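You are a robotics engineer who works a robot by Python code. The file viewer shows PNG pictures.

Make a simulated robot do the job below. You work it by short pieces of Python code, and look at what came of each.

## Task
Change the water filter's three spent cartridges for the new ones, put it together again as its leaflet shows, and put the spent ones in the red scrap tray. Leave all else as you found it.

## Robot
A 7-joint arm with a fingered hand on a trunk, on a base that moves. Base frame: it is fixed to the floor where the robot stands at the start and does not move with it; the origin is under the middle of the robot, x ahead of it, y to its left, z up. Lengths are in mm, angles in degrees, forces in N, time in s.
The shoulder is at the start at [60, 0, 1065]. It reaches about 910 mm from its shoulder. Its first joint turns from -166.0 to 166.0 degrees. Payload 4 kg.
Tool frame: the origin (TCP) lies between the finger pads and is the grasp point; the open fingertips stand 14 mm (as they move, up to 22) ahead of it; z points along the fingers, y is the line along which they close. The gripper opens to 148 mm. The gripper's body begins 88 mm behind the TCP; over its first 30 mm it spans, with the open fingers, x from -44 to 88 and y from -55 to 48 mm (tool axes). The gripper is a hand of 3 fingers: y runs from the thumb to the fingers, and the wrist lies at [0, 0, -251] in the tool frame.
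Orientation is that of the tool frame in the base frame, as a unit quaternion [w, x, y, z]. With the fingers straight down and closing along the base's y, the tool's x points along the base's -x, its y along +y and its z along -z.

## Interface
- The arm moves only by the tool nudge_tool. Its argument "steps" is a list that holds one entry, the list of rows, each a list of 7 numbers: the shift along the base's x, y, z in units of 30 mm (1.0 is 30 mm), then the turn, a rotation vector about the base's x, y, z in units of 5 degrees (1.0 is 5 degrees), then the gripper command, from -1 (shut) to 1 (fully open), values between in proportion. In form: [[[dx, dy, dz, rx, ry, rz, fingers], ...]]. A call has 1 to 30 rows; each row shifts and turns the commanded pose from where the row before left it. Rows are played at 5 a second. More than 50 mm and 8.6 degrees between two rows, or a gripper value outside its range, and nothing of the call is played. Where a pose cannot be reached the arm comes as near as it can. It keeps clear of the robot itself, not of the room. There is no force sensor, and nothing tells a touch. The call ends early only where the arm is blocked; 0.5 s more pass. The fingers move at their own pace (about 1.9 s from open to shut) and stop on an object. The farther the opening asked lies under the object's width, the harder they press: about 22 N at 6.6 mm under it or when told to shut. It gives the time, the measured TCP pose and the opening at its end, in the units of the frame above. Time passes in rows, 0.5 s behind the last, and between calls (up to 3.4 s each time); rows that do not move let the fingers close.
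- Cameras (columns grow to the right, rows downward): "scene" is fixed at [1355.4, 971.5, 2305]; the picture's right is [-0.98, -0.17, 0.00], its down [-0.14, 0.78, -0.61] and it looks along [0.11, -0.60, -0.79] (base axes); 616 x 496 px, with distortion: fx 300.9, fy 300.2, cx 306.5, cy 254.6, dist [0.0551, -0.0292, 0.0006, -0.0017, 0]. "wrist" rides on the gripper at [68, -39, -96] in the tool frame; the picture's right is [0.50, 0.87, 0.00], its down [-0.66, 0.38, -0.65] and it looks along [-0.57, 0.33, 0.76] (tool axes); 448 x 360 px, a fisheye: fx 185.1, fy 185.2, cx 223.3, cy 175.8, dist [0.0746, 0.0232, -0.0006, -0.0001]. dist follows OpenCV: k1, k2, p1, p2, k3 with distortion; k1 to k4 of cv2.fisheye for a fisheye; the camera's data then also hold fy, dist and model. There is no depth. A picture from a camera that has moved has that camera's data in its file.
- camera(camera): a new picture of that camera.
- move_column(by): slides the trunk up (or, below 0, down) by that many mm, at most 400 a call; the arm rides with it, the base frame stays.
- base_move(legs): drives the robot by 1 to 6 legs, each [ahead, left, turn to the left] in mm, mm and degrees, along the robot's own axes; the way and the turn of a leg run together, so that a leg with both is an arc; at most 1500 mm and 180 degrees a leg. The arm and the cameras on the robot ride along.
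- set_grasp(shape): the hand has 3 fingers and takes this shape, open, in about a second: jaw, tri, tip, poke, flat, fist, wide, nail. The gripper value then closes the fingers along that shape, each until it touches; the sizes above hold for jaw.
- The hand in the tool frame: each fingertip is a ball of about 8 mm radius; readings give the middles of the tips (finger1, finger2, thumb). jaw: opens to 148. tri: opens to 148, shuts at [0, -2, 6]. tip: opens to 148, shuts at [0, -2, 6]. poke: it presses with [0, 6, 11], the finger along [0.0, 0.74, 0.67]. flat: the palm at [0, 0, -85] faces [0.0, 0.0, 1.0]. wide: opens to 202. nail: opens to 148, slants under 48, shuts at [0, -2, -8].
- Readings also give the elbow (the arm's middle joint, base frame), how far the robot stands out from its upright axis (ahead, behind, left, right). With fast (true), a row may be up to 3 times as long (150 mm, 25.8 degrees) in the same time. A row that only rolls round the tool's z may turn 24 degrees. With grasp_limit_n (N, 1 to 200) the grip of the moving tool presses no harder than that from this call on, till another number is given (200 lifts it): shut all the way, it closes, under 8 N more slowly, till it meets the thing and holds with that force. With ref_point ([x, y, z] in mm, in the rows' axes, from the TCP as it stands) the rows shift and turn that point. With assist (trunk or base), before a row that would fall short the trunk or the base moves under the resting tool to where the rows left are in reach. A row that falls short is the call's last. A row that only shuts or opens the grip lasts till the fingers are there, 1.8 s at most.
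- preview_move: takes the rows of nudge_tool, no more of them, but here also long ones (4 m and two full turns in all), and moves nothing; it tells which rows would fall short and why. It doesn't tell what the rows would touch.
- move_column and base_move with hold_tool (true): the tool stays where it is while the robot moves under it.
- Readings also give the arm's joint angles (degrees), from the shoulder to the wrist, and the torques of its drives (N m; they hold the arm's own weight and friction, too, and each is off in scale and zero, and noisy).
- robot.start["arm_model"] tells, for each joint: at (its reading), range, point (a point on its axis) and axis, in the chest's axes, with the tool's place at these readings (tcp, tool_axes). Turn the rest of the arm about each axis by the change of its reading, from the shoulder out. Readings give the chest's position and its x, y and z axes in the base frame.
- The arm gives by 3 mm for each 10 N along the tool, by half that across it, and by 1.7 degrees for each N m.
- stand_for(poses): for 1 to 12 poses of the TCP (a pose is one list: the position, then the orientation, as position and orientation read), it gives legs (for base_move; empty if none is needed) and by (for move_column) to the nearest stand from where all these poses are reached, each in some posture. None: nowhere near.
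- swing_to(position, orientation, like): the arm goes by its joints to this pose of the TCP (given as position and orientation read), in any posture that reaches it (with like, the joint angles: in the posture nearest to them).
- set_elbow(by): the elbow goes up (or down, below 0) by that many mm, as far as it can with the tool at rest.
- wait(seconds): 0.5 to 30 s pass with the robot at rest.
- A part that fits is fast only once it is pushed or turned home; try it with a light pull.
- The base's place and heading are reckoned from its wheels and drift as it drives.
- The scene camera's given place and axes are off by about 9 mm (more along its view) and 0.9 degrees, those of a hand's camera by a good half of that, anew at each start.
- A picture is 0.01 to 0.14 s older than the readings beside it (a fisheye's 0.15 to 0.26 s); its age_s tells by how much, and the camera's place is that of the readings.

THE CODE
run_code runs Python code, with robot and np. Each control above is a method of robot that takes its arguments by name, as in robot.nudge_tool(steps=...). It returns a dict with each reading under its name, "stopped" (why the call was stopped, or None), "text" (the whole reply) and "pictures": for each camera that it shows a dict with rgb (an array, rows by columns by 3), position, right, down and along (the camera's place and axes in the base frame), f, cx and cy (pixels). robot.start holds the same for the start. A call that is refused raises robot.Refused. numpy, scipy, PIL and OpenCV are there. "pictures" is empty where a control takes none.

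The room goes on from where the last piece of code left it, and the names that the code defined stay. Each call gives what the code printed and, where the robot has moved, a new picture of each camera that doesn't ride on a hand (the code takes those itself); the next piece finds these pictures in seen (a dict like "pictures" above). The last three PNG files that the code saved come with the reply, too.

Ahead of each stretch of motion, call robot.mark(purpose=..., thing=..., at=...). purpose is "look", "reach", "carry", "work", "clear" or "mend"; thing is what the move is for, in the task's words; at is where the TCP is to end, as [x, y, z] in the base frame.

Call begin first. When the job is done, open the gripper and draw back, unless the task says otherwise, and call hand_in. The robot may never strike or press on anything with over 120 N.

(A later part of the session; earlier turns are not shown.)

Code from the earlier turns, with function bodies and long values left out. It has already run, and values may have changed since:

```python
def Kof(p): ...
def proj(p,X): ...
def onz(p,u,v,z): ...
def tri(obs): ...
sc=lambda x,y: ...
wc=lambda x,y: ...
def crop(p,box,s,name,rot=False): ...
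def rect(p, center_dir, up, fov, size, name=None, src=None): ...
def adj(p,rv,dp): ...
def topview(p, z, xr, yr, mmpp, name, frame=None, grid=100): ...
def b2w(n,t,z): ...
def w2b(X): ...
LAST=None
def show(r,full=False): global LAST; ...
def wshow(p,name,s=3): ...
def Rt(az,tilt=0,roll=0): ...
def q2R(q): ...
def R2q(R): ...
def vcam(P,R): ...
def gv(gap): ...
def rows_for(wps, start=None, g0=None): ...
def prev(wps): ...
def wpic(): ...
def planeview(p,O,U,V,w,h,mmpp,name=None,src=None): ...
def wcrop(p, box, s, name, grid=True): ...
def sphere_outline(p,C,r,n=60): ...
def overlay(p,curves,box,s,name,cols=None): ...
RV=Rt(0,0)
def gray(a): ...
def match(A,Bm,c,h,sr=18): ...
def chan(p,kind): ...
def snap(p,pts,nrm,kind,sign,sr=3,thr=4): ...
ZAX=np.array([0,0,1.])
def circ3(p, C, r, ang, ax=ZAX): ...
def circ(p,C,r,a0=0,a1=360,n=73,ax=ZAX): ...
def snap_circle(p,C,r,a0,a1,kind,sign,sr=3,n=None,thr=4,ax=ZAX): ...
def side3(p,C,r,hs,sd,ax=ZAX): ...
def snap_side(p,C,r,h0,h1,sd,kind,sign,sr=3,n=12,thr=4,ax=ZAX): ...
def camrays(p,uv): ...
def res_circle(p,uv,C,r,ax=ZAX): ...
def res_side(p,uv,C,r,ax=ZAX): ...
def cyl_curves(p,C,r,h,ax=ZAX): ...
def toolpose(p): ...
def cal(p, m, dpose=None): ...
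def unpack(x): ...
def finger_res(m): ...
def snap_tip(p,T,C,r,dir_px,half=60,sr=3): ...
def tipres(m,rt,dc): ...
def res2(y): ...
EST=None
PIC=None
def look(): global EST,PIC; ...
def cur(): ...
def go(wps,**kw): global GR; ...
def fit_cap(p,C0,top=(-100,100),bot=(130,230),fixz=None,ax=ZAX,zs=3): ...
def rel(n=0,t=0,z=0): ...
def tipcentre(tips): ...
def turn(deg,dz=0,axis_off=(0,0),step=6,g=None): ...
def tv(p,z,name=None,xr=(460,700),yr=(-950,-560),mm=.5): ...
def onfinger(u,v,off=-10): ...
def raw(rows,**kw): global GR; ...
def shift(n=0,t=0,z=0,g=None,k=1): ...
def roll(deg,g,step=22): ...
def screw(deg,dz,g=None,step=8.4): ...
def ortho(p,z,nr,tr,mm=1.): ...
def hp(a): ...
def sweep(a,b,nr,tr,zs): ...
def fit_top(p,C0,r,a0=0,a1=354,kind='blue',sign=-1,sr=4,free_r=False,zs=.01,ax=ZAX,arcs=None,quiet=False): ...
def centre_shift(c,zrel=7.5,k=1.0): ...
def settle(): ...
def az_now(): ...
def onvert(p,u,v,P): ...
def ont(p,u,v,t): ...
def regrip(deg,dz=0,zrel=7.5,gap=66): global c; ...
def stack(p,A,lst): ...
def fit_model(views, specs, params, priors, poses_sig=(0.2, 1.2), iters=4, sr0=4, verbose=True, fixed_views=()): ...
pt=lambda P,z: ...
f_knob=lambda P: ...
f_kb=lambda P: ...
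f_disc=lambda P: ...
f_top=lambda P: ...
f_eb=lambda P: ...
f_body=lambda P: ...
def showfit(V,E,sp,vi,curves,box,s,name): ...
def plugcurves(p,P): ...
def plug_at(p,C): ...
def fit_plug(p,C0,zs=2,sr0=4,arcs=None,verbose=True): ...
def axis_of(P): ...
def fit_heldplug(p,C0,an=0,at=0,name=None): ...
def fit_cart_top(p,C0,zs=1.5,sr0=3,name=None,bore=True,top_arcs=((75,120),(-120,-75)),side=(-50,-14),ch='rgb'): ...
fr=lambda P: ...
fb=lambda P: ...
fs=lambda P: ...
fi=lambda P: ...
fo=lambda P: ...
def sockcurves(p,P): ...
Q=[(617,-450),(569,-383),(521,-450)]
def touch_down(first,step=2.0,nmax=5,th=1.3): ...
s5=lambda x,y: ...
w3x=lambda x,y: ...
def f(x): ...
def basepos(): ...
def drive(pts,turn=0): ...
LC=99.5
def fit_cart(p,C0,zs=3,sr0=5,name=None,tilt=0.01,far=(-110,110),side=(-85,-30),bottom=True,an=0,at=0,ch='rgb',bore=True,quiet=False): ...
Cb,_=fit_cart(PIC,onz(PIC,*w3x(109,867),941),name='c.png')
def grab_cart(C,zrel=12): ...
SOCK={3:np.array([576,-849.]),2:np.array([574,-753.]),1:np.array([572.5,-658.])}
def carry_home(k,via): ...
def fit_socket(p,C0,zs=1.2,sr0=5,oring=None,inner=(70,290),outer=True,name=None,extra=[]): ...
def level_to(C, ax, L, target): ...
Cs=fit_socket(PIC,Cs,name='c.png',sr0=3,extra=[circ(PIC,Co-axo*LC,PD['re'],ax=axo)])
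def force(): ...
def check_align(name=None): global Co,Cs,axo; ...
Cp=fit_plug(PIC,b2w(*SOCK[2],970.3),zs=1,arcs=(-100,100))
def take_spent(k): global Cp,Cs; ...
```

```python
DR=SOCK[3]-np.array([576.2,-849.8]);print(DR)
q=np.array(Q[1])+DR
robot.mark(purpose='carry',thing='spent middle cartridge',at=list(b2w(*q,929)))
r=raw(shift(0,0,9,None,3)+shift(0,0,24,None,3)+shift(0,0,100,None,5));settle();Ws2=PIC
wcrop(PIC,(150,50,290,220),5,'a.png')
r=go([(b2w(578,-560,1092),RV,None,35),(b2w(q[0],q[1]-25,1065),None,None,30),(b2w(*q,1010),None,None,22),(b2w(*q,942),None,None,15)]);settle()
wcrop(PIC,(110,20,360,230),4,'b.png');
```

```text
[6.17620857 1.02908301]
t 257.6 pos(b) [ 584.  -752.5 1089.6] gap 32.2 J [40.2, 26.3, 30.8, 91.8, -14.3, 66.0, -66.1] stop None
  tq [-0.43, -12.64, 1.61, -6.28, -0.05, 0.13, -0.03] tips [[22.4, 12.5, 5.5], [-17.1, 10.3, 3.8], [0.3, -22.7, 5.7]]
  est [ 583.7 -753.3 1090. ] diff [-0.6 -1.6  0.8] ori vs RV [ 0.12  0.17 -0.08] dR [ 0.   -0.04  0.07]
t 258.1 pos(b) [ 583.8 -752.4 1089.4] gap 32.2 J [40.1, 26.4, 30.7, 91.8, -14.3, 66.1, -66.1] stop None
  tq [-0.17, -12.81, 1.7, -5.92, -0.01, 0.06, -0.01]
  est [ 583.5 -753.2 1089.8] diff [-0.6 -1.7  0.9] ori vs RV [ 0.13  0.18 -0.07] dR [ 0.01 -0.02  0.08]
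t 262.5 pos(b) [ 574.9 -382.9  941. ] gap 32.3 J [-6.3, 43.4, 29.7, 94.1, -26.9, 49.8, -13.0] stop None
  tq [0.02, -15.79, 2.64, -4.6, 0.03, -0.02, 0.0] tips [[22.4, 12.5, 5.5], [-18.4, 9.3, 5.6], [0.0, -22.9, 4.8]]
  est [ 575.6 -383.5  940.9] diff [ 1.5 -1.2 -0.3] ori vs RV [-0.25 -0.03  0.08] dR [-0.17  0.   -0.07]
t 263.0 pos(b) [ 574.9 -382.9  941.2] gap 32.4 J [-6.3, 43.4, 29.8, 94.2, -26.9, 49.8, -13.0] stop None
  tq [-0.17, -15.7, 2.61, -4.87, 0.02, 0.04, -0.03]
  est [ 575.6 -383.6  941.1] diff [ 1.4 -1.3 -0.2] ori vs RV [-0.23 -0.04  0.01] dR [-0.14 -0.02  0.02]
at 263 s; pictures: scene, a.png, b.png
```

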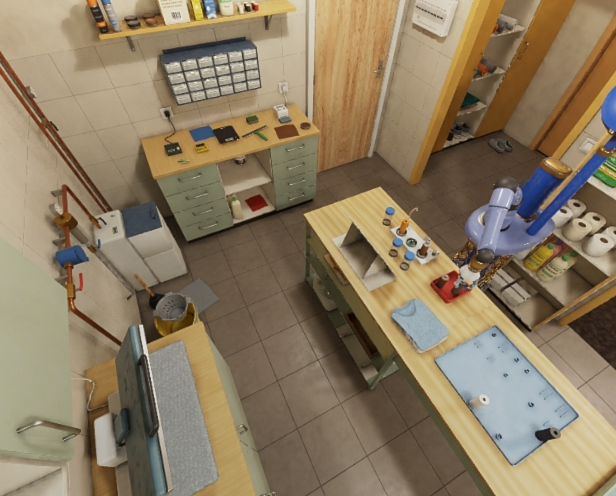

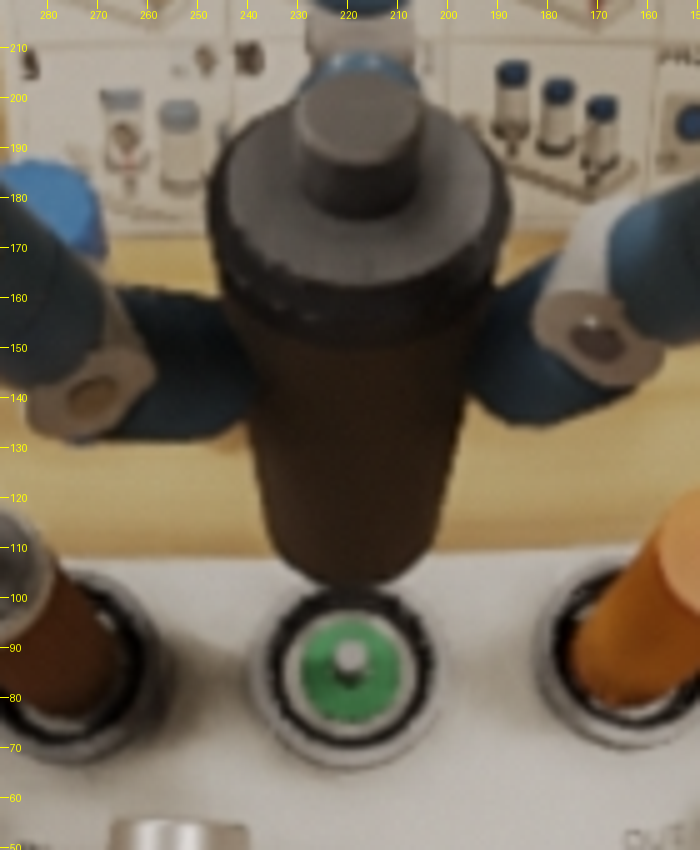

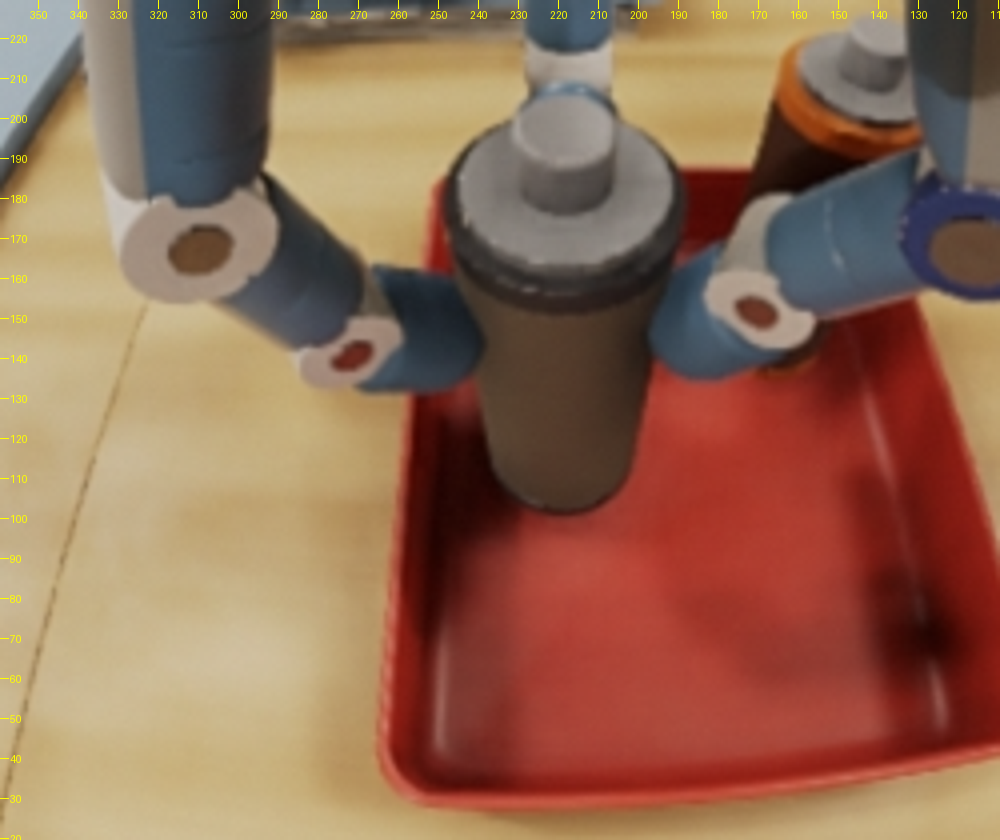

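```python
ok=touch_down(13);print(ok)
if ok:
    robot.mark(purpose='clear',thing='spent middle cartridge',at=list(rel(0,0,80)))
    r=raw(shift(0,0,0,gv(58))+shift(0,0,80,gv(58),4));settle();Wt2=PIC
    wcrop(PIC,(110,20,360,230),4,'b.png');T2=np.r_[EST[0][:2],942.5]
    robot.mark(purpose='reach',thing='new black cartridge',at=list(Cb-ZAX*12))
    r=drive([(85,150)])
    if not r['stopped']:
        r=go([(Cb+b2w(4,0,44),RV,gv(58),25)]);settle();wshow(PIC,'a.png',2)
```

```text
t 264.5 pos(b) [ 576.7 -382.1  928.8] gap 32.5 J [-6.7, 44.7, 29.0, 94.2, -27.5, 48.4, -12.6] stop None
  tq [-0.12, -16.1, 2.57, -4.65, -0.03, 0.03, -0.04] tips [[22.4, 12.5, 5.5], [-18.7, 10.5, 5.4], [0.0, -22.9, 4.8]]
  est [ 575.9 -382.4  929.1] diff [-1.5 -0.6  0.6] ori vs RV [-0.21 -0.06  0.01] dR [-0.1  -0.05  0.02]
   contact? 0.02
t 265.4 pos(b) [ 575.4 -383.4  927.8] gap 32.8 J [-6.7, 44.8, 28.9, 94.4, -27.6, 48.1, -12.6] stop None
  tq [-0.24, -15.54, 2.59, -4.77, 0.01, 0.05, -0.03] tips [[22.4, 12.5, 5.5], [-18.7, 10.5, 5.4], [0.0, -22.9, 4.8]]
  est [ 575.8 -383.4  927.6] diff [ 0.7  0.  -0.3] ori vs RV [-0.2  -0.09  0.05] dR [-0.08 -0.1   0.09]
   contact? 0.09
t 266.3 pos(b) [ 575.6 -383.5  927.3] gap 32.9 J [-6.7, 44.9, 28.9, 94.3, -27.6, 48.1, -12.7] stop None
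  tq [-0.47, -14.17, 2.45, -3.95, 0.1, 0.01, -0.05] tips [[22.4, 12.5, 5.5], [-18.7, 10.5, 5.4], [0.0, -22.9, 4.8]]
  est [ 575.9 -383.5  927.2] diff [ 0.7  0.1 -0.2] ori vs RV [-0.18 -0.08  0.05] dR [-0.05 -0.1   0.09]
   contact? 0.8
t 267.2 pos(b) [ 575.8 -383.9  927.6] gap 32.9 J [-6.8, 44.9, 28.9, 94.4, -27.6, 48.0, -12.6] stop None
  tq [-1.03, -12.76, 2.35, -2.89, 0.25, -0.01, -0.01] tips [[22.4, 12.5, 5.5], [-17.9, 10.1, 5.2], [0.0, -22.9, 4.8]]
  est [ 576.1 -384.2  927.4] diff [ 0.6 -0.5 -0.5] ori vs RV [-0.19 -0.06  0.02] dR [-0.06 -0.04  0.03]
   contact? 1.65
True
t 269.7 pos(b) [ 575.2 -382.8 1004.8] gap 58.9 J [-3.6, 38.0, 33.8, 91.7, -24.2, 57.6, -15.1] stop None
  tq [-0.67, -14.2, 2.31, -5.37, -0.06, 0.13, -0.01] tips [[31.8, 18.7, 5.5], [-31.7, 18.6, 6.0], [0.4, -37.1, 5.9]]
  est [ 575.8 -383.6 1004.9] diff [ 1.2 -1.5  0.1] ori vs RV [-0.18 -0.03  0.02] dR [-0.04  0.    0.04]
t 270.2 pos(b) [ 575.2 -382.9 1004.6] gap 58.9 J [-3.6, 38.1, 33.8, 91.7, -24.3, 57.7, -15.1] stop None
  tq [-0.19, -14.11, 2.53, -5.17, 0.0, 0.05, -0.02]
  est [ 575.7 -383.7 1004.7] diff [ 1.1 -1.6  0.1] ori vs RV [-0.2  -0.02  0.02] dR [-0.08  0.03  0.04]
t 275.3 pos(b) [ 600.   372.6 1004.9] gap 58.9 J [-3.6, 38.1, 33.8, 91.7, -24.3, 57.7, -15.1] stop None
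  base [ 89.2 148.8] 35.2
  est [ 600.2  372.9 1004.8] diff [ 0.3  0.6 -0.3] ori vs RV [-0.24 -0.07 -0.49] dR [-0.04  0.12  0.17]
t 277.1 pos(b) [731.2 287.  984. ] gap 58.9 J [0.8, 55.2, 30.0, 62.0, -26.1, 69.3, -33.1] stop None
  tq [-0.22, -18.27, 2.22, -5.37, -0.1, 0.01, 0.0] tips [[31.8, 18.7, 5.5], [-31.7, 18.6, 6.0], [0.4, -37.1, 5.9]]
  est [731.4 286.8 984. ] diff [ 0.4 -0.4  0.1] ori vs RV [-0.13  0.39  0.02] dR [0.08 0.02 0.04]
t 277.6 pos(b) [731.7 287.1 983.5] gap 58.9 J [0.8, 55.2, 30.0, 62.1, -26.2, 69.1, -33.0] stop None
  tq [-0.12, -18.38, 2.48, -5.13, -0.01, -0.01, 0.0]
  est [731.5 286.6 983.6] diff [-0.3 -0.8  0.3] ori vs RV [-0.21  0.26 -0.  ] dR [ 0.03 -0.04 -0.01]
at 278 s; pictures: scene, b.png, a.png
```

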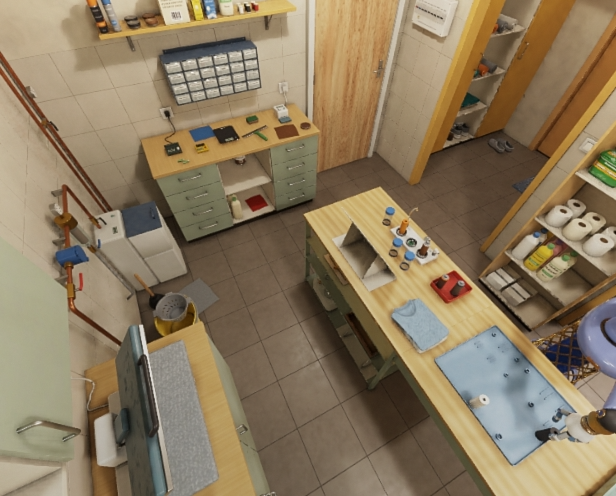

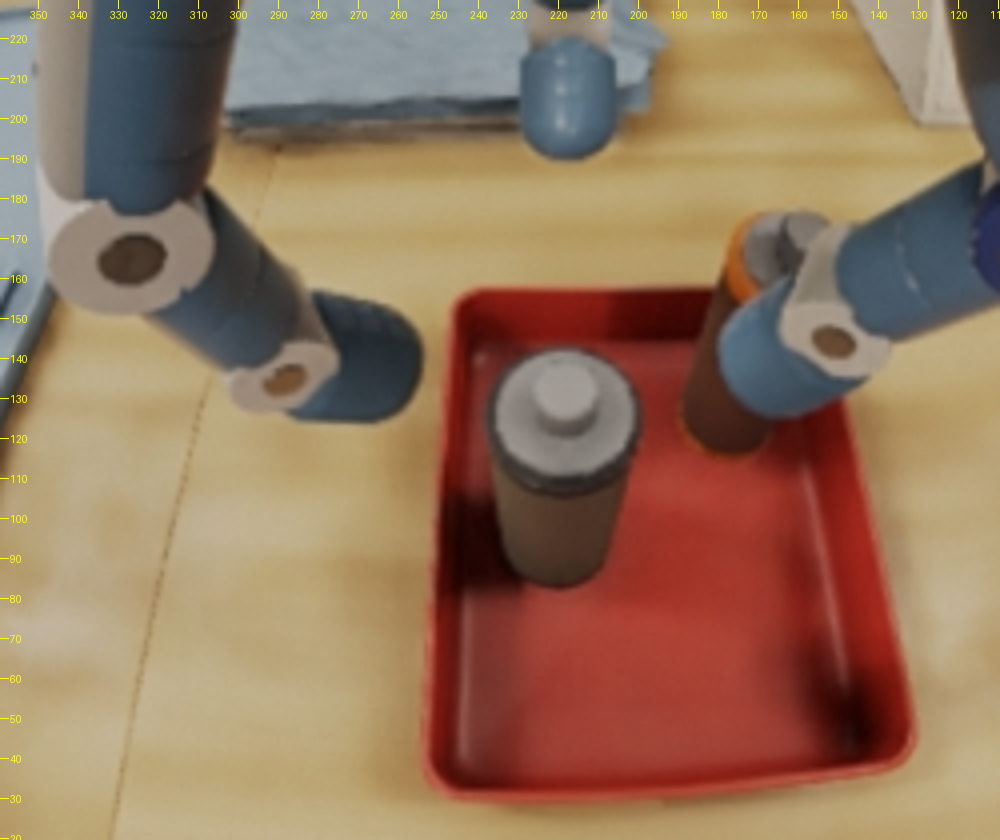

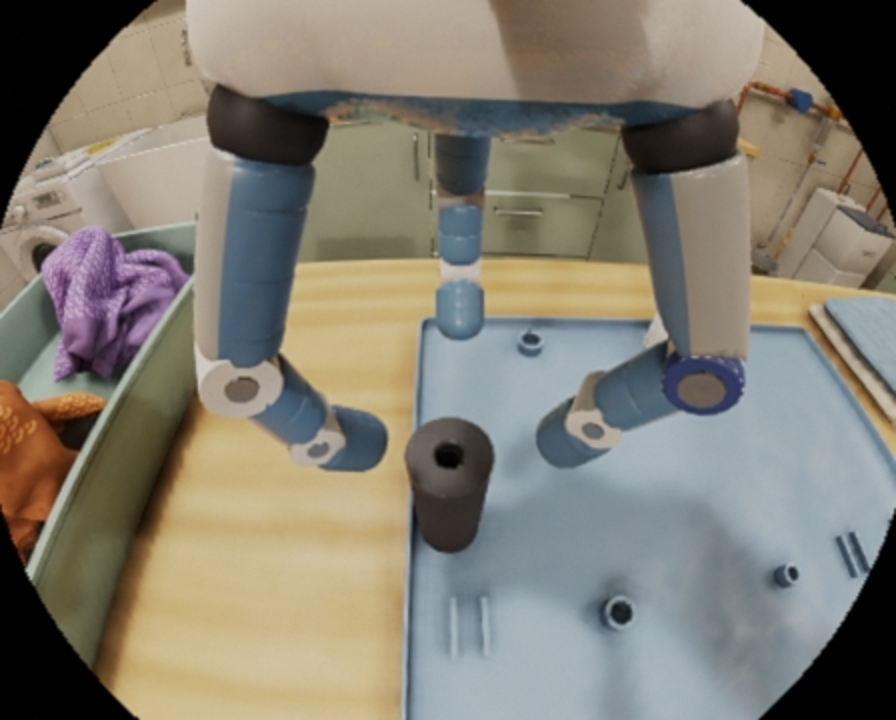

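```python
Cb,_=fit_cart(PIC,onz(PIC,448-449/2-.25,360-455/2-.25,940),zs=1.5)
Co,axo=grab_cart(Cb)
```

```text
cart top [726.3 290.4 939.6] rel [ -5.2   3.8 -44. ] tilt -0.0 0.0 bottom rel [  -5.2    3.8 -143.5] [36, 12, 12, 26, 21]
t 278.9 pos(b) [724.1 291.6 926.3] gap 58.9 J [-0.1, 58.9, 28.2, 65.5, -27.4, 62.2, -31.2] stop None
  tq [-0.12, -18.81, 2.56, -4.92, -0.06, -0.03, -0.01] tips [[31.8, 18.7, 5.5], [-31.7, 18.6, 6.0], [0.4, -37.1, 5.9]]
  est [725.3 291.4 926.3] diff [ 2.4 -0.4 -0.1] ori vs RV [-0.25  0.31  0.02] dR [-0.05  0.05  0.04]
t 279.4 pos(b) [724.2 291.5 926.7] gap 58.9 J [0.0, 58.8, 28.2, 65.5, -27.4, 62.1, -31.2] stop None
  tq [-0.11, -18.61, 2.57, -5.12, -0.02, 0.05, -0.02]
  est [725.4 291.3 926.7] diff [ 2.3 -0.4 -0.1] ori vs RV [-0.25  0.28  0.02] dR [-0.05 -0.01  0.03]
cart top [725.2 289.8 939.6] rel [-0.2 -1.5 13. ] tilt -0.0 0.0 bottom rel [ -0.2  -1.5 -86.5] [36, 12, 12, 26, 21]
t 281.1 pos(b) [725.3 290.1 927.5] gap 35.3 J [0.1, 58.8, 28.2, 65.4, -27.4, 62.3, -31.4] stop None
  tq [-0.29, -18.29, 2.61, -5.11, -0.01, -0.04, -0.03] tips [[21.9, 13.4, 5.4], [-17.9, 11.1, 6.5], [0.1, -27.1, 5.6]]
  est [726.1 290.4 927.1] diff [ 1.7  0.7 -0.9] ori vs RV [-0.22  0.21 -0.01] dR [ 0.01 -0.14 -0.03]
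t 281.6 pos(b) [725.2 290.1 927.2] gap 35.7 J [0.1, 58.8, 28.2, 65.4, -27.4, 62.2, -31.3] stop None
  tq [-0.26, -18.86, 2.59, -5.31, -0.02, 0.08, -0.03]
  est [726.1 290.4 926.8] diff [ 1.8  0.7 -0.9] ori vs RV [-0.22  0.21 -0.01] dR [ 0.01 -0.14 -0.03]
cart top [723.4 289.  940.5] rel [-2.7 -1.5 13.7] tilt -1.77 -0.44 bottom rel [  0.4  -0.7 -85.7] [31, 12, 12, 26, 21]
[[20.2, 12.9, 5.0], [-17.3, 9.0, 4.5], [-0.3, -26.1, 4.7]]
at 282 s; pictures: scene, a.png
```

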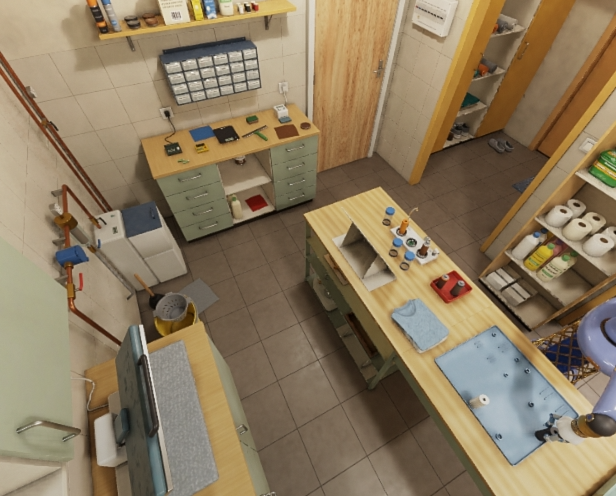

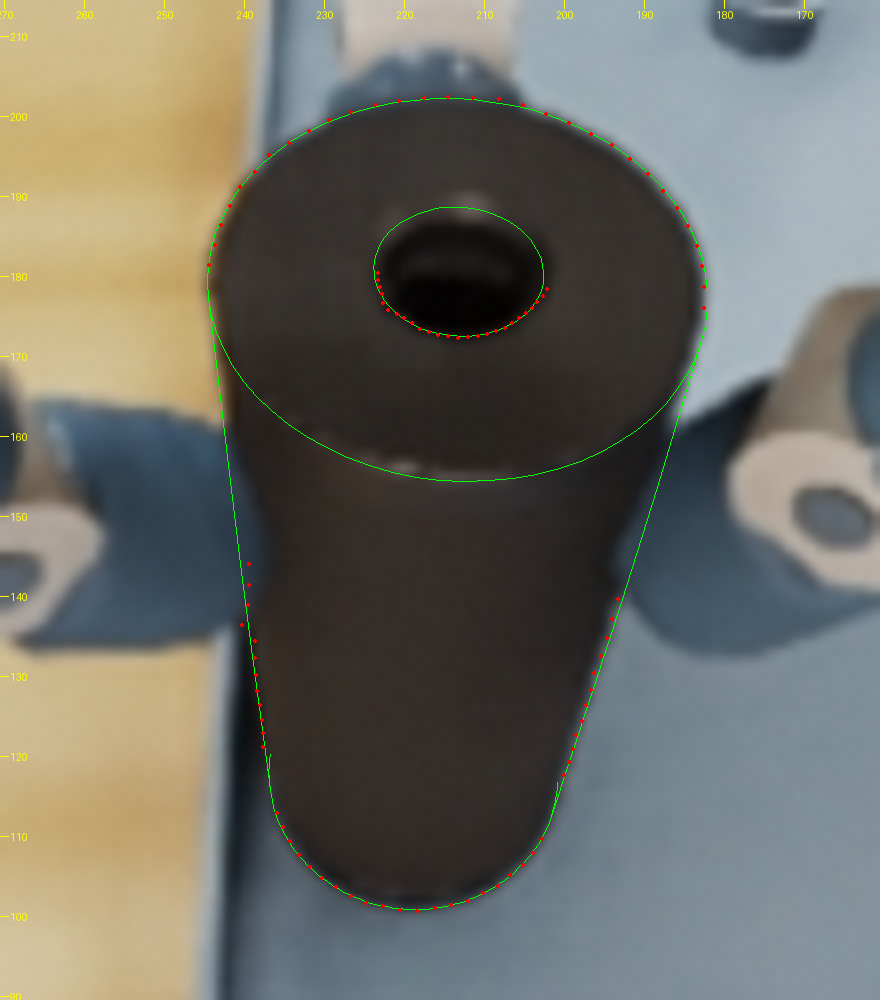

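```python
RELC=Co-EST[0]
robot.mark(purpose='carry',thing='new black cartridge',at=list(b2w(*SOCK[2],954)))
r=carry_home(2,[])
Co,axo=fit_cart(PIC,EST[0]+RELC,zs=1,sr0=3,tilt=3,side=(-85,-45),far=(-95,95),name='a.png',an=-1.7,at=-.4)
wcrop(PIC,(150,40,300,220),6,'b.png');print(proj(PIC,b2w(*SOCK[2],877.4)))
```

```text
t 285.5 pos(b) [ 604.4   -2.2 1092.5] gap 35.1 J [42.5, 27.3, 33.6, 91.1, -16.0, 66.5, -66.0] stop None
  tq [-0.4, -12.69, 1.52, -6.09, -0.1, 0.14, -0.01] tips [[20.1, 11.8, 4.6], [-16.4, 10.0, 4.3], [-0.3, -26.1, 4.7]]
  est [ 605.4   -2.1 1092.6] diff [2.  0.2 0.2] ori vs RV [ 0.08 -0.03  0.12] dR [-0.03  0.07 -0.22]
t 290.4 pos(b) [ 585.6 -735.2 1093.3] gap 35.1 J [42.4, 27.3, 33.6, 91.1, -16.1, 66.5, -65.8] stop None
  base [  67.7 -592.9] 36.1
  est [ 585.8 -735.9 1092.6] diff [ 0.5 -1.3 -1.4] ori vs RV [-0.08  0.06  1.06] dR [ 0.04 -0.    0.05]
t 290.9 pos(b) [ 585.7 -735.5 1093.1] gap 35.1 J [42.4, 27.3, 33.6, 91.1, -16.1, 66.5, -65.8] stop None
  tq [-0.22, -12.84, 1.92, -5.85, -0.01, 0.04, -0.04]
  est [ 585.9 -736.2 1092.5] diff [ 0.5 -1.3 -1.3] ori vs RV [-0.07  0.07  1.06] dR [0.05 0.01 0.05]
cart top [ 582.7 -737.9 1105.9] rel [-3.2 -1.7 13.5] tilt -2.0 -0.36 bottom rel [  0.3  -1.1 -86. ] [31, 12, 12, 26, 21]
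[[209.04023717  84.10055581]]
at 291 s; pictures: scene, a.png, b.png
```

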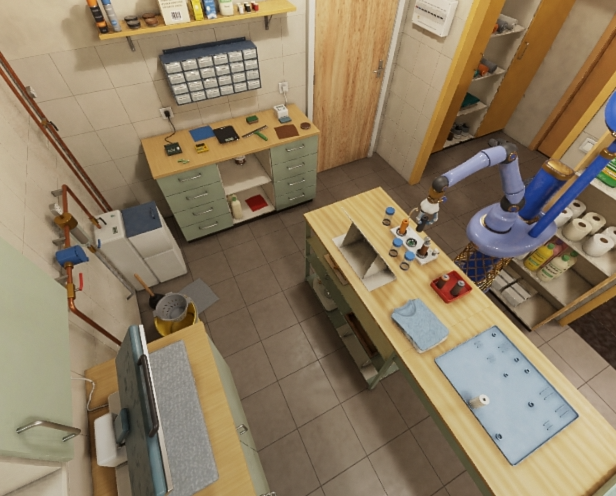

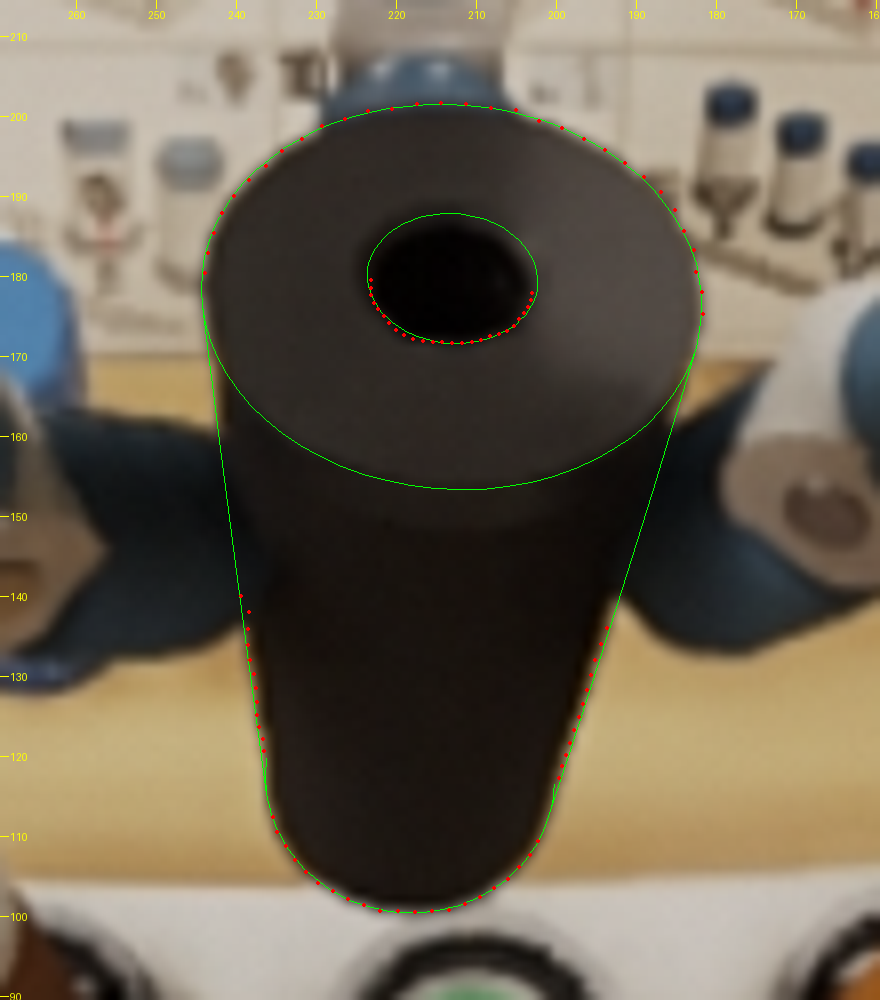

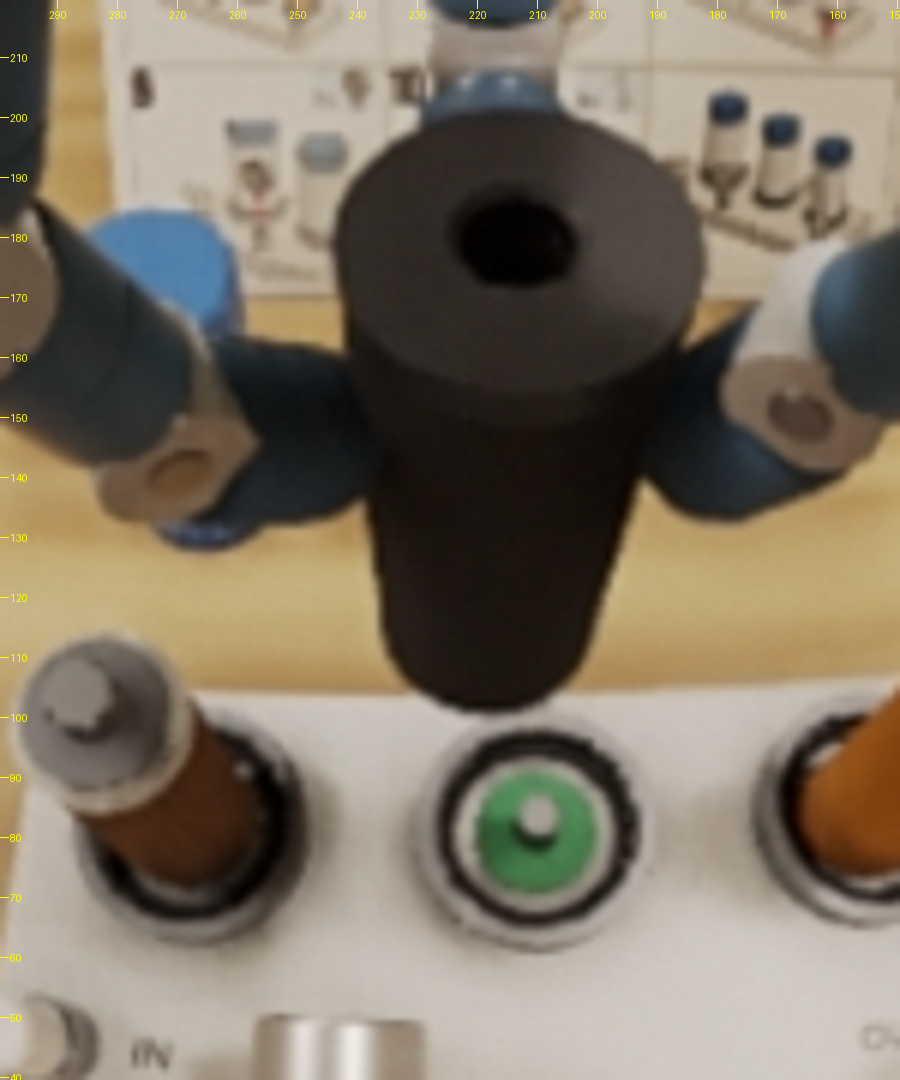

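```python
Cs=fit_socket(PIC,onz(PIC,210,81.7,877.4),oring=(0,354),inner=(30,330),outer=False,sr0=2.5)
axc=axis_of(dict(an=-1.4,at=-.36));Cc=Co+b2w(.3,0,0)
INH=(EST[1].T@(Cc-axc*LC-EST[0]),EST[1].T@axc)
Pn,Rn=level_to(Cc,axc,LC,np.r_[Cs[:2],898]);print(w2b(Pn))
r=go([(Pn+ZAX*85,Rn,None,12),(Pn,None,None,15)]);settle()
RELC=EST[1]@(INH[0]+INH[1]*LC);T0=LAST['joint torques']
d=check_align('a.png');print('by stored grip',w2b(Cs-EST[0]-EST[1]@INH[0]).round(2))
```

```text
socket [ 578.1 -754.4  876.8] rel [  -7.8  -18.3 -215.7] [50, 59]
[ 580.65234626 -752.7797989   983.95768524]
t 293.1 pos(b) [ 579.5 -754.5  982.4] gap 35.1 J [40.7, 36.0, 28.7, 97.8, -21.6, 52.9, -63.6] stop None
  tq [-0.07, -14.74, 2.13, -4.84, -0.01, 0.02, 0.0] tips [[19.7, 11.7, 4.1], [-16.2, 9.1, 4.7], [-0.3, -26.1, 4.7]]
  est [ 580.2 -753.9  983.1] diff [1.5 1.2 1.3] ori vs RV [-0.37  1.17  1.12] dR [-0.07 -0.01  0.16]
t 293.6 pos(b) [ 579.3 -754.2  982.2] gap 35.1 J [40.7, 36.0, 28.7, 97.9, -21.7, 52.7, -63.5] stop None
  tq [-0.07, -14.55, 2.14, -5.03, -0.02, 0.07, -0.02]
  est [ 580.1 -753.6  982.8] diff [1.5 1.2 1.2] ori vs RV [-0.42  1.07  1.09] dR [-0.05 -0.    0.11]
cart top [ 577.4 -755.2  996.3] rel [-2.6 -1.6 13.4] tilt -0.35 0.0 bottom rel [ -2.   -1.6 -86.1] [31, 12, 12, 26, 21]
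socket [ 577.6 -753.4  878.6] rel [  -2.4    0.2 -104.3] [36, 6, 6, 10]
offset [ -0.39   1.82 -18.21]
by stored grip [ -0.44   1.81 -18.29]
at 294 s; pictures: scene, a.png
```

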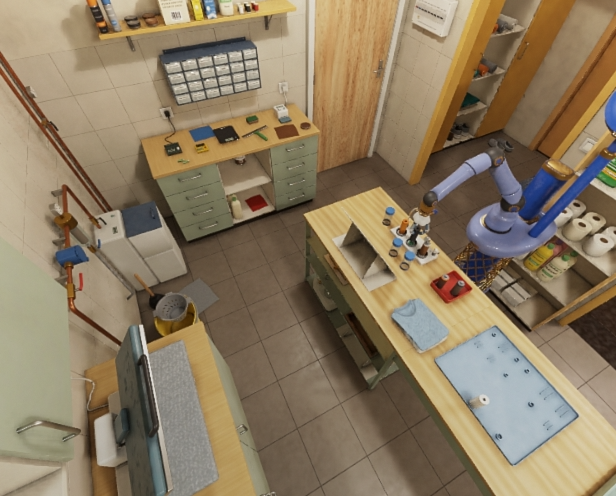

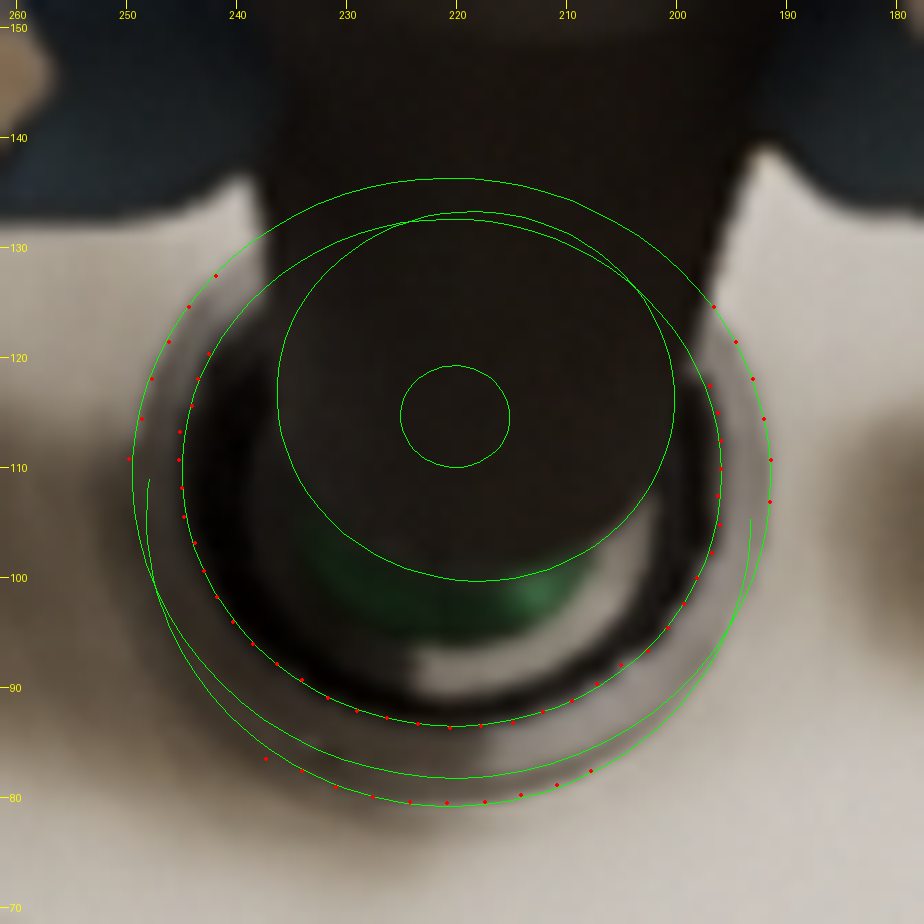

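```python
r=raw(shift(-.3,1.1,-3.5));settle();d=check_align()
k=lambda v:0 if abs(v)<.7 else v*.5
r=raw(shift(k(d[0]),k(d[1]),-1)+shift(0,0,-10,None,5));settle();print('F',force());d=check_align('a.png')
```

```text
t 294.1 pos(b) [ 578.7 -752.9  978.9] gap 35.1 J [40.5, 36.2, 28.5, 98.2, -21.8, 52.1, -63.2] stop None
  tq [-0.25, -14.47, 2.0, -5.04, -0.06, 0.05, -0.04] tips [[19.7, 11.7, 4.1], [-16.2, 9.1, 4.7], [-0.3, -26.1, 4.7]]
  est [ 579.7 -752.6  979.6] diff [1.9 0.6 1.4] ori vs RV [-0.4   1.06  1.04] dR [ 0.   -0.02  0.  ]
t 294.6 pos(b) [ 578.5 -753.   979.1] gap 35.0 J [40.5, 36.2, 28.5, 98.2, -21.8, 52.1, -63.2] stop None
  tq [-0.22, -14.43, 2.2, -5.08, -0.03, 0.08, -0.05]
  est [ 579.6 -752.7  979.8] diff [2.  0.7 1.4] ori vs RV [-0.4   1.06  1.04] dR [ 0.   -0.02  0.01]
cart top [ 576.9 -754.3  993.3] rel [-2.7 -1.6 13.5] tilt -0.44 0.1 bottom rel [ -1.9  -1.8 -86. ] [31, 12, 12, 26, 21]
socket [ 577.8 -753.9  878.1] rel [  -1.8   -1.2 -101.7] [36, 6, 6, 10]
offset [  0.17   0.6  -15.66]
t 296.1 pos(b) [ 579.6 -751.8  968.6] gap 34.8 J [39.9, 37.6, 28.0, 97.9, -22.3, 51.5, -62.8] stop None
  tq [-0.32, -14.41, 2.17, -5.07, -0.01, 0.2, -0.05] tips [[19.7, 11.7, 4.1], [-16.2, 9.1, 4.7], [-0.3, -26.1, 4.7]]
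  est [ 580.  -751.9  968.9] diff [ 1.  -0.2  0.6] ori vs RV [-0.13  1.61  0.99] dR [-0.2  -0.08  0.14]
t 296.6 pos(b) [ 579.5 -751.7  968.8] gap 34.8 J [39.9, 37.6, 28.0, 97.9, -22.3, 51.5, -62.8] stop None
  tq [-0.22, -14.74, 2.17, -4.89, 0.0, 0.16, -0.04]
  est [ 580.  -751.8  969.1] diff [ 0.9 -0.2  0.6] ori vs RV [-0.22  1.58  1.11] dR [-0.06 -0.08 -0.07]
F 0.1
cart top [ 577.  -753.4  983.2] rel [-3.  -1.6 14. ] tilt 0.98 -0.17 bottom rel [ -4.7  -1.3 -85.4] [31, 12, 11, 26, 19]
socket [ 576.7 -753.7  879.1] rel [ -3.3  -1.9 -90. ] [36, 6, 6, 9]
offset [ 1.37 -0.58 -4.54]
at 297 s; pictures: scene, a.png
```

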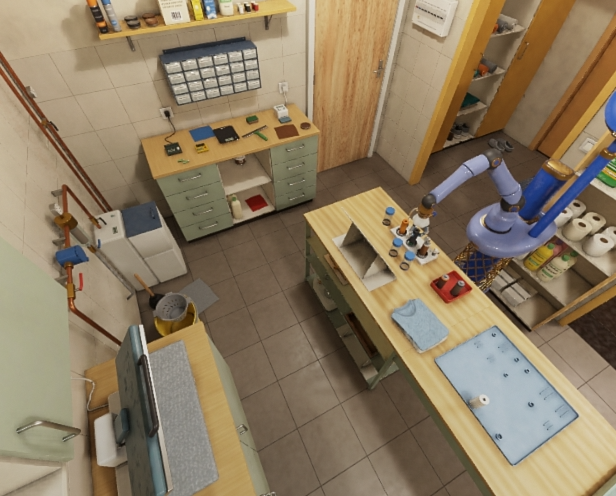

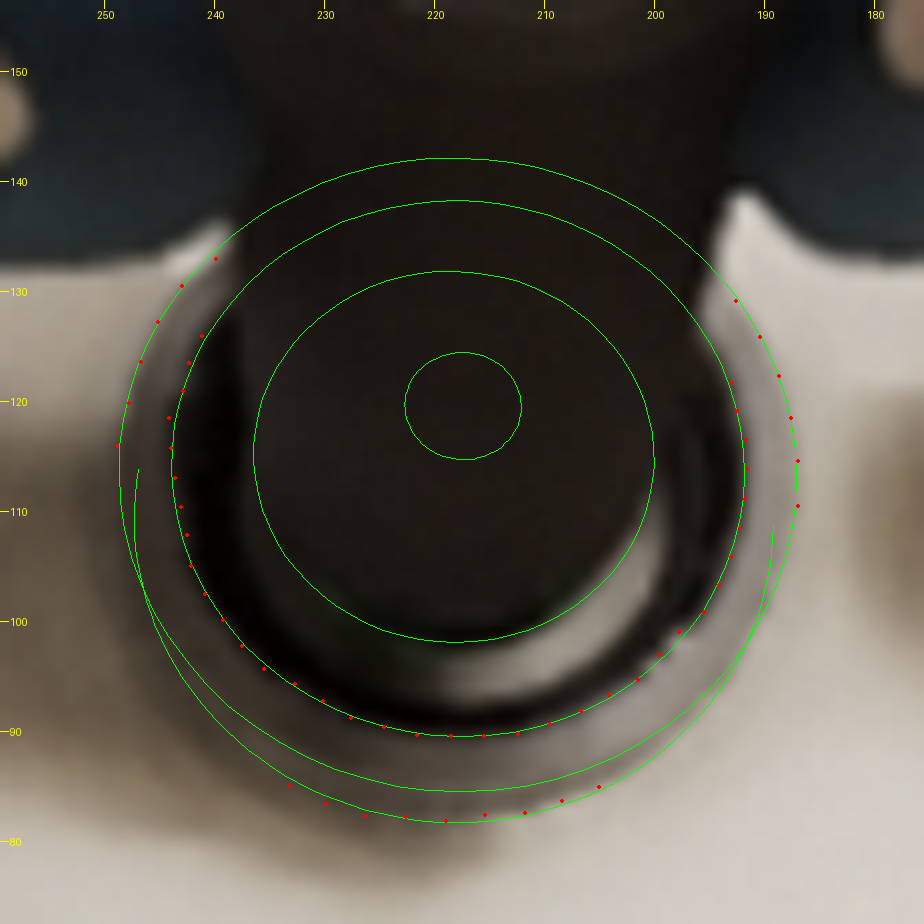

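```python
r=raw(shift(0,0,-13,None,4)+shift(0,0,-5.2,None,3));settle();print('F',force());d=check_align('a.png')
```

```text
t 298.4 pos(b) [ 579.5 -750.3  953.4] gap 35.1 J [39.3, 39.0, 27.2, 98.6, -23.2, 49.4, -62.1] stop None
  tq [-0.68, -11.54, 1.44, -3.44, -0.03, 0.14, -0.03] tips [[19.7, 11.7, 4.1], [-16.2, 9.1, 4.7], [-0.3, -26.1, 4.7]]
  est [ 580.2 -751.1  953.8] diff [ 1.3 -1.6  0.8] ori vs RV [-0.3   1.51  1.12] dR [ 0.1  -0.14 -0.07]
t 298.9 pos(b) [ 579.6 -750.2  953.4] gap 35.1 J [39.3, 39.0, 27.1, 98.6, -23.2, 49.4, -62.1] stop None
  tq [-0.25, -11.95, 1.58, -3.36, 0.05, 0.17, -0.04]
  est [ 580.2 -751.   953.8] diff [ 1.3 -1.6  0.7] ori vs RV [-0.3   1.53  1.12] dR [ 0.1  -0.11 -0.07]
F 5.5
cart top [ 576.4 -752.6  968.8] rel [-3.8 -1.6 15. ] tilt 0.87 -0.44 bottom rel [ -5.4  -0.8 -84.4] [31, 12, 11, 26, 21]
socket [ 577.4 -753.2  878.8] rel [ -2.9  -2.2 -75. ] [36, 3, 6, 10]
offset [ 2.5  -1.36  9.46]
at 299 s; pictures: scene, a.png
```

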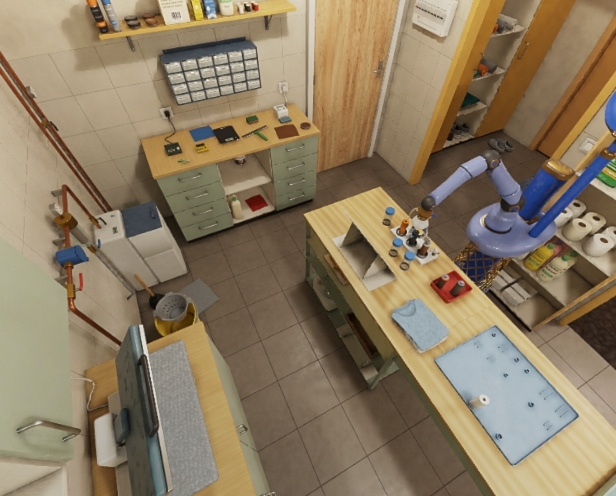

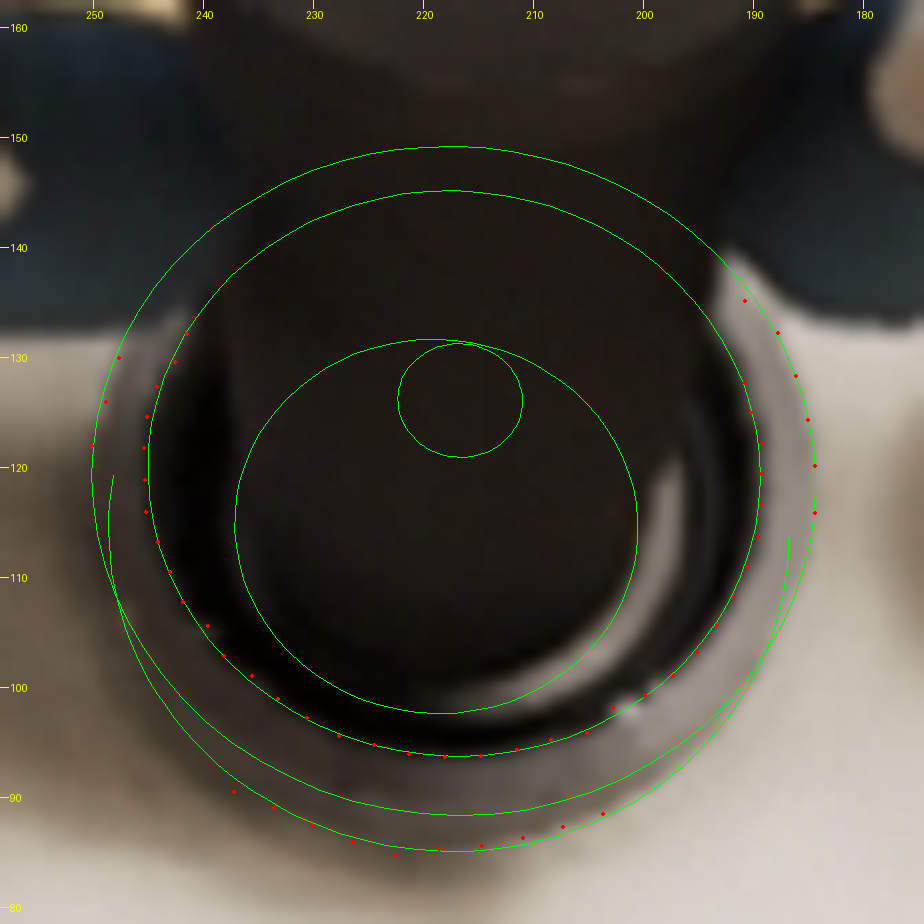

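```python
SOCK[2]=w2b(Cs)[:2];SOCK[1]=SOCK[2]+[-2,95];SOCK[3]=SOCK[2]+[2,-95]
robot.mark(purpose='clear',thing='new black cartridge',at=list(rel(0,0,55)))
r=raw(shift(0,0,1.5,-1)+shift(0,0,0,gv(58))+shift(0,0,44,gv(58),3))
robot.mark(purpose='reach',thing='spent left cartridge',at=list(b2w(*SOCK[1],955)))
r=go([(b2w(SOCK[2][0],SOCK[2][1]+25,1012),RV,None,20),(b2w(*SOCK[1],1010),RV,None,20)]);settle();Wu=PIC
wshow(PIC,'c.png')
take_spent(1)
```

```text
t 301.2 pos(b) [ 581.4 -751.6  994.8] gap 60.1 J [40.5, 35.2, 28.8, 96.5, -20.6, 55.0, -64.2] stop None
  tq [-0.51, -13.68, 1.95, -5.23, -0.08, 0.19, -0.05] tips [[32.2, 18.5, 4.8], [-31.4, 18.8, 5.0], [-0.1, -36.4, 6.0]]
  est [ 581.8 -752.3  995.5] diff [ 0.7 -1.3  1.3] ori vs RV [-0.21  1.55  1.04] dR [-0.05 -0.15  0.01]
t 302.8 pos(b) [ 572.7 -658.  1013.3] gap 60.1 J [33.0, 28.4, 31.0, 104.6, -18.4, 51.9, -53.3] stop None
  tq [-0.18, -11.96, 2.05, -5.25, 0.05, 0.14, -0.08] tips [[32.2, 18.5, 4.8], [-31.4, 18.8, 5.0], [-0.1, -36.4, 6.0]]
  est [ 573.4 -658.4 1012.6] diff [ 1.4 -0.9 -1.4] ori vs RV [-0.21 -0.06  0.26] dR [-0.1  -0.06 -0.17]
t 303.3 pos(b) [ 573.  -657.6 1013.1] gap 60.1 J [33.0, 28.5, 31.0, 104.5, -18.3, 52.0, -53.3] stop None
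  tq [-0.03, -12.31, 1.68, -4.95, -0.03, 0.04, -0.04]
  est [ 573.7 -658.1 1012.4] diff [ 1.3 -1.  -1.3] ori vs RV [-0.17 -0.05  0.33] dR [-0.02 -0.03 -0.26]
socket [ 575.7 -658.6  877.8] rel [   2.    -0.5 -134.6] [36, 6, 4, 10]
t 304.6 pos(b) [ 575.6 -657.3  953.9] gap 60.1 J [31.1, 35.1, 28.9, 106.3, -23.5, 44.5, -49.3] stop None
  tq [-0.26, -13.8, 1.84, -4.24, -0.03, -0.03, 0.0] tips [[32.2, 18.5, 4.8], [-31.4, 18.8, 5.0], [-0.1, -36.4, 6.0]]
  est [ 575.8 -657.9  953.8] diff [ 0.5 -1.2 -0.1] ori vs RV [-0.18 -0.04  0.38] dR [-0.03 -0.01 -0.17]
t 305.1 pos(b) [ 575.5 -657.3  954.1] gap 60.1 J [31.1, 35.0, 28.9, 106.4, -23.5, 44.5, -49.3] stop None
  tq [-0.19, -13.51, 1.97, -4.47, 0.01, 0.04, -0.02]
  est [ 575.7 -657.9  954. ] diff [ 0.5 -1.3 -0.2] ori vs RV [-0.18 -0.05  0.37] dR [-0.04 -0.03 -0.19]
socket [ 575.2 -658.4  878.2] rel [ -0.6  -0.5 -75.8] [30, 6, 5, 10]
t 307.5 pos(b) [ 575.4 -658.1  954.3] gap 31.3 J [31.2, 35.1, 28.9, 106.4, -23.5, 44.5, -49.4] stop None
  tq [-0.27, -13.69, 2.15, -4.94, -0.01, -0.11, -0.04] tips [[22.7, 14.8, 6.4], [-17.5, 10.1, 4.8], [0.0, -22.4, 5.8]]
  est [ 575.6 -658.3  954. ] diff [ 0.4 -0.4 -0.7] ori vs RV [-0.1   0.1   0.36] dR [-0.01  0.07  0.03]
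t 308.0 pos(b) [ 575.4 -658.2  954.3] gap 31.2 J [31.2, 35.0, 28.9, 106.4, -23.5, 44.6, -49.4] stop None
  tq [-0.32, -13.69, 2.13, -4.84, 0.0, -0.13, -0.02]
  est [ 575.6 -658.4  954. ] diff [ 0.5 -0.4 -0.7] ori vs RV [-0.11  0.1   0.36] dR [-0.03  0.07  0.02]
[[22.8, 13.0, 5.8], [-17.9, 11.0, 5.1], [0.0, -22.4, 5.8]]
at 308 s; pictures: scene, c.png, a.png, b.png
```

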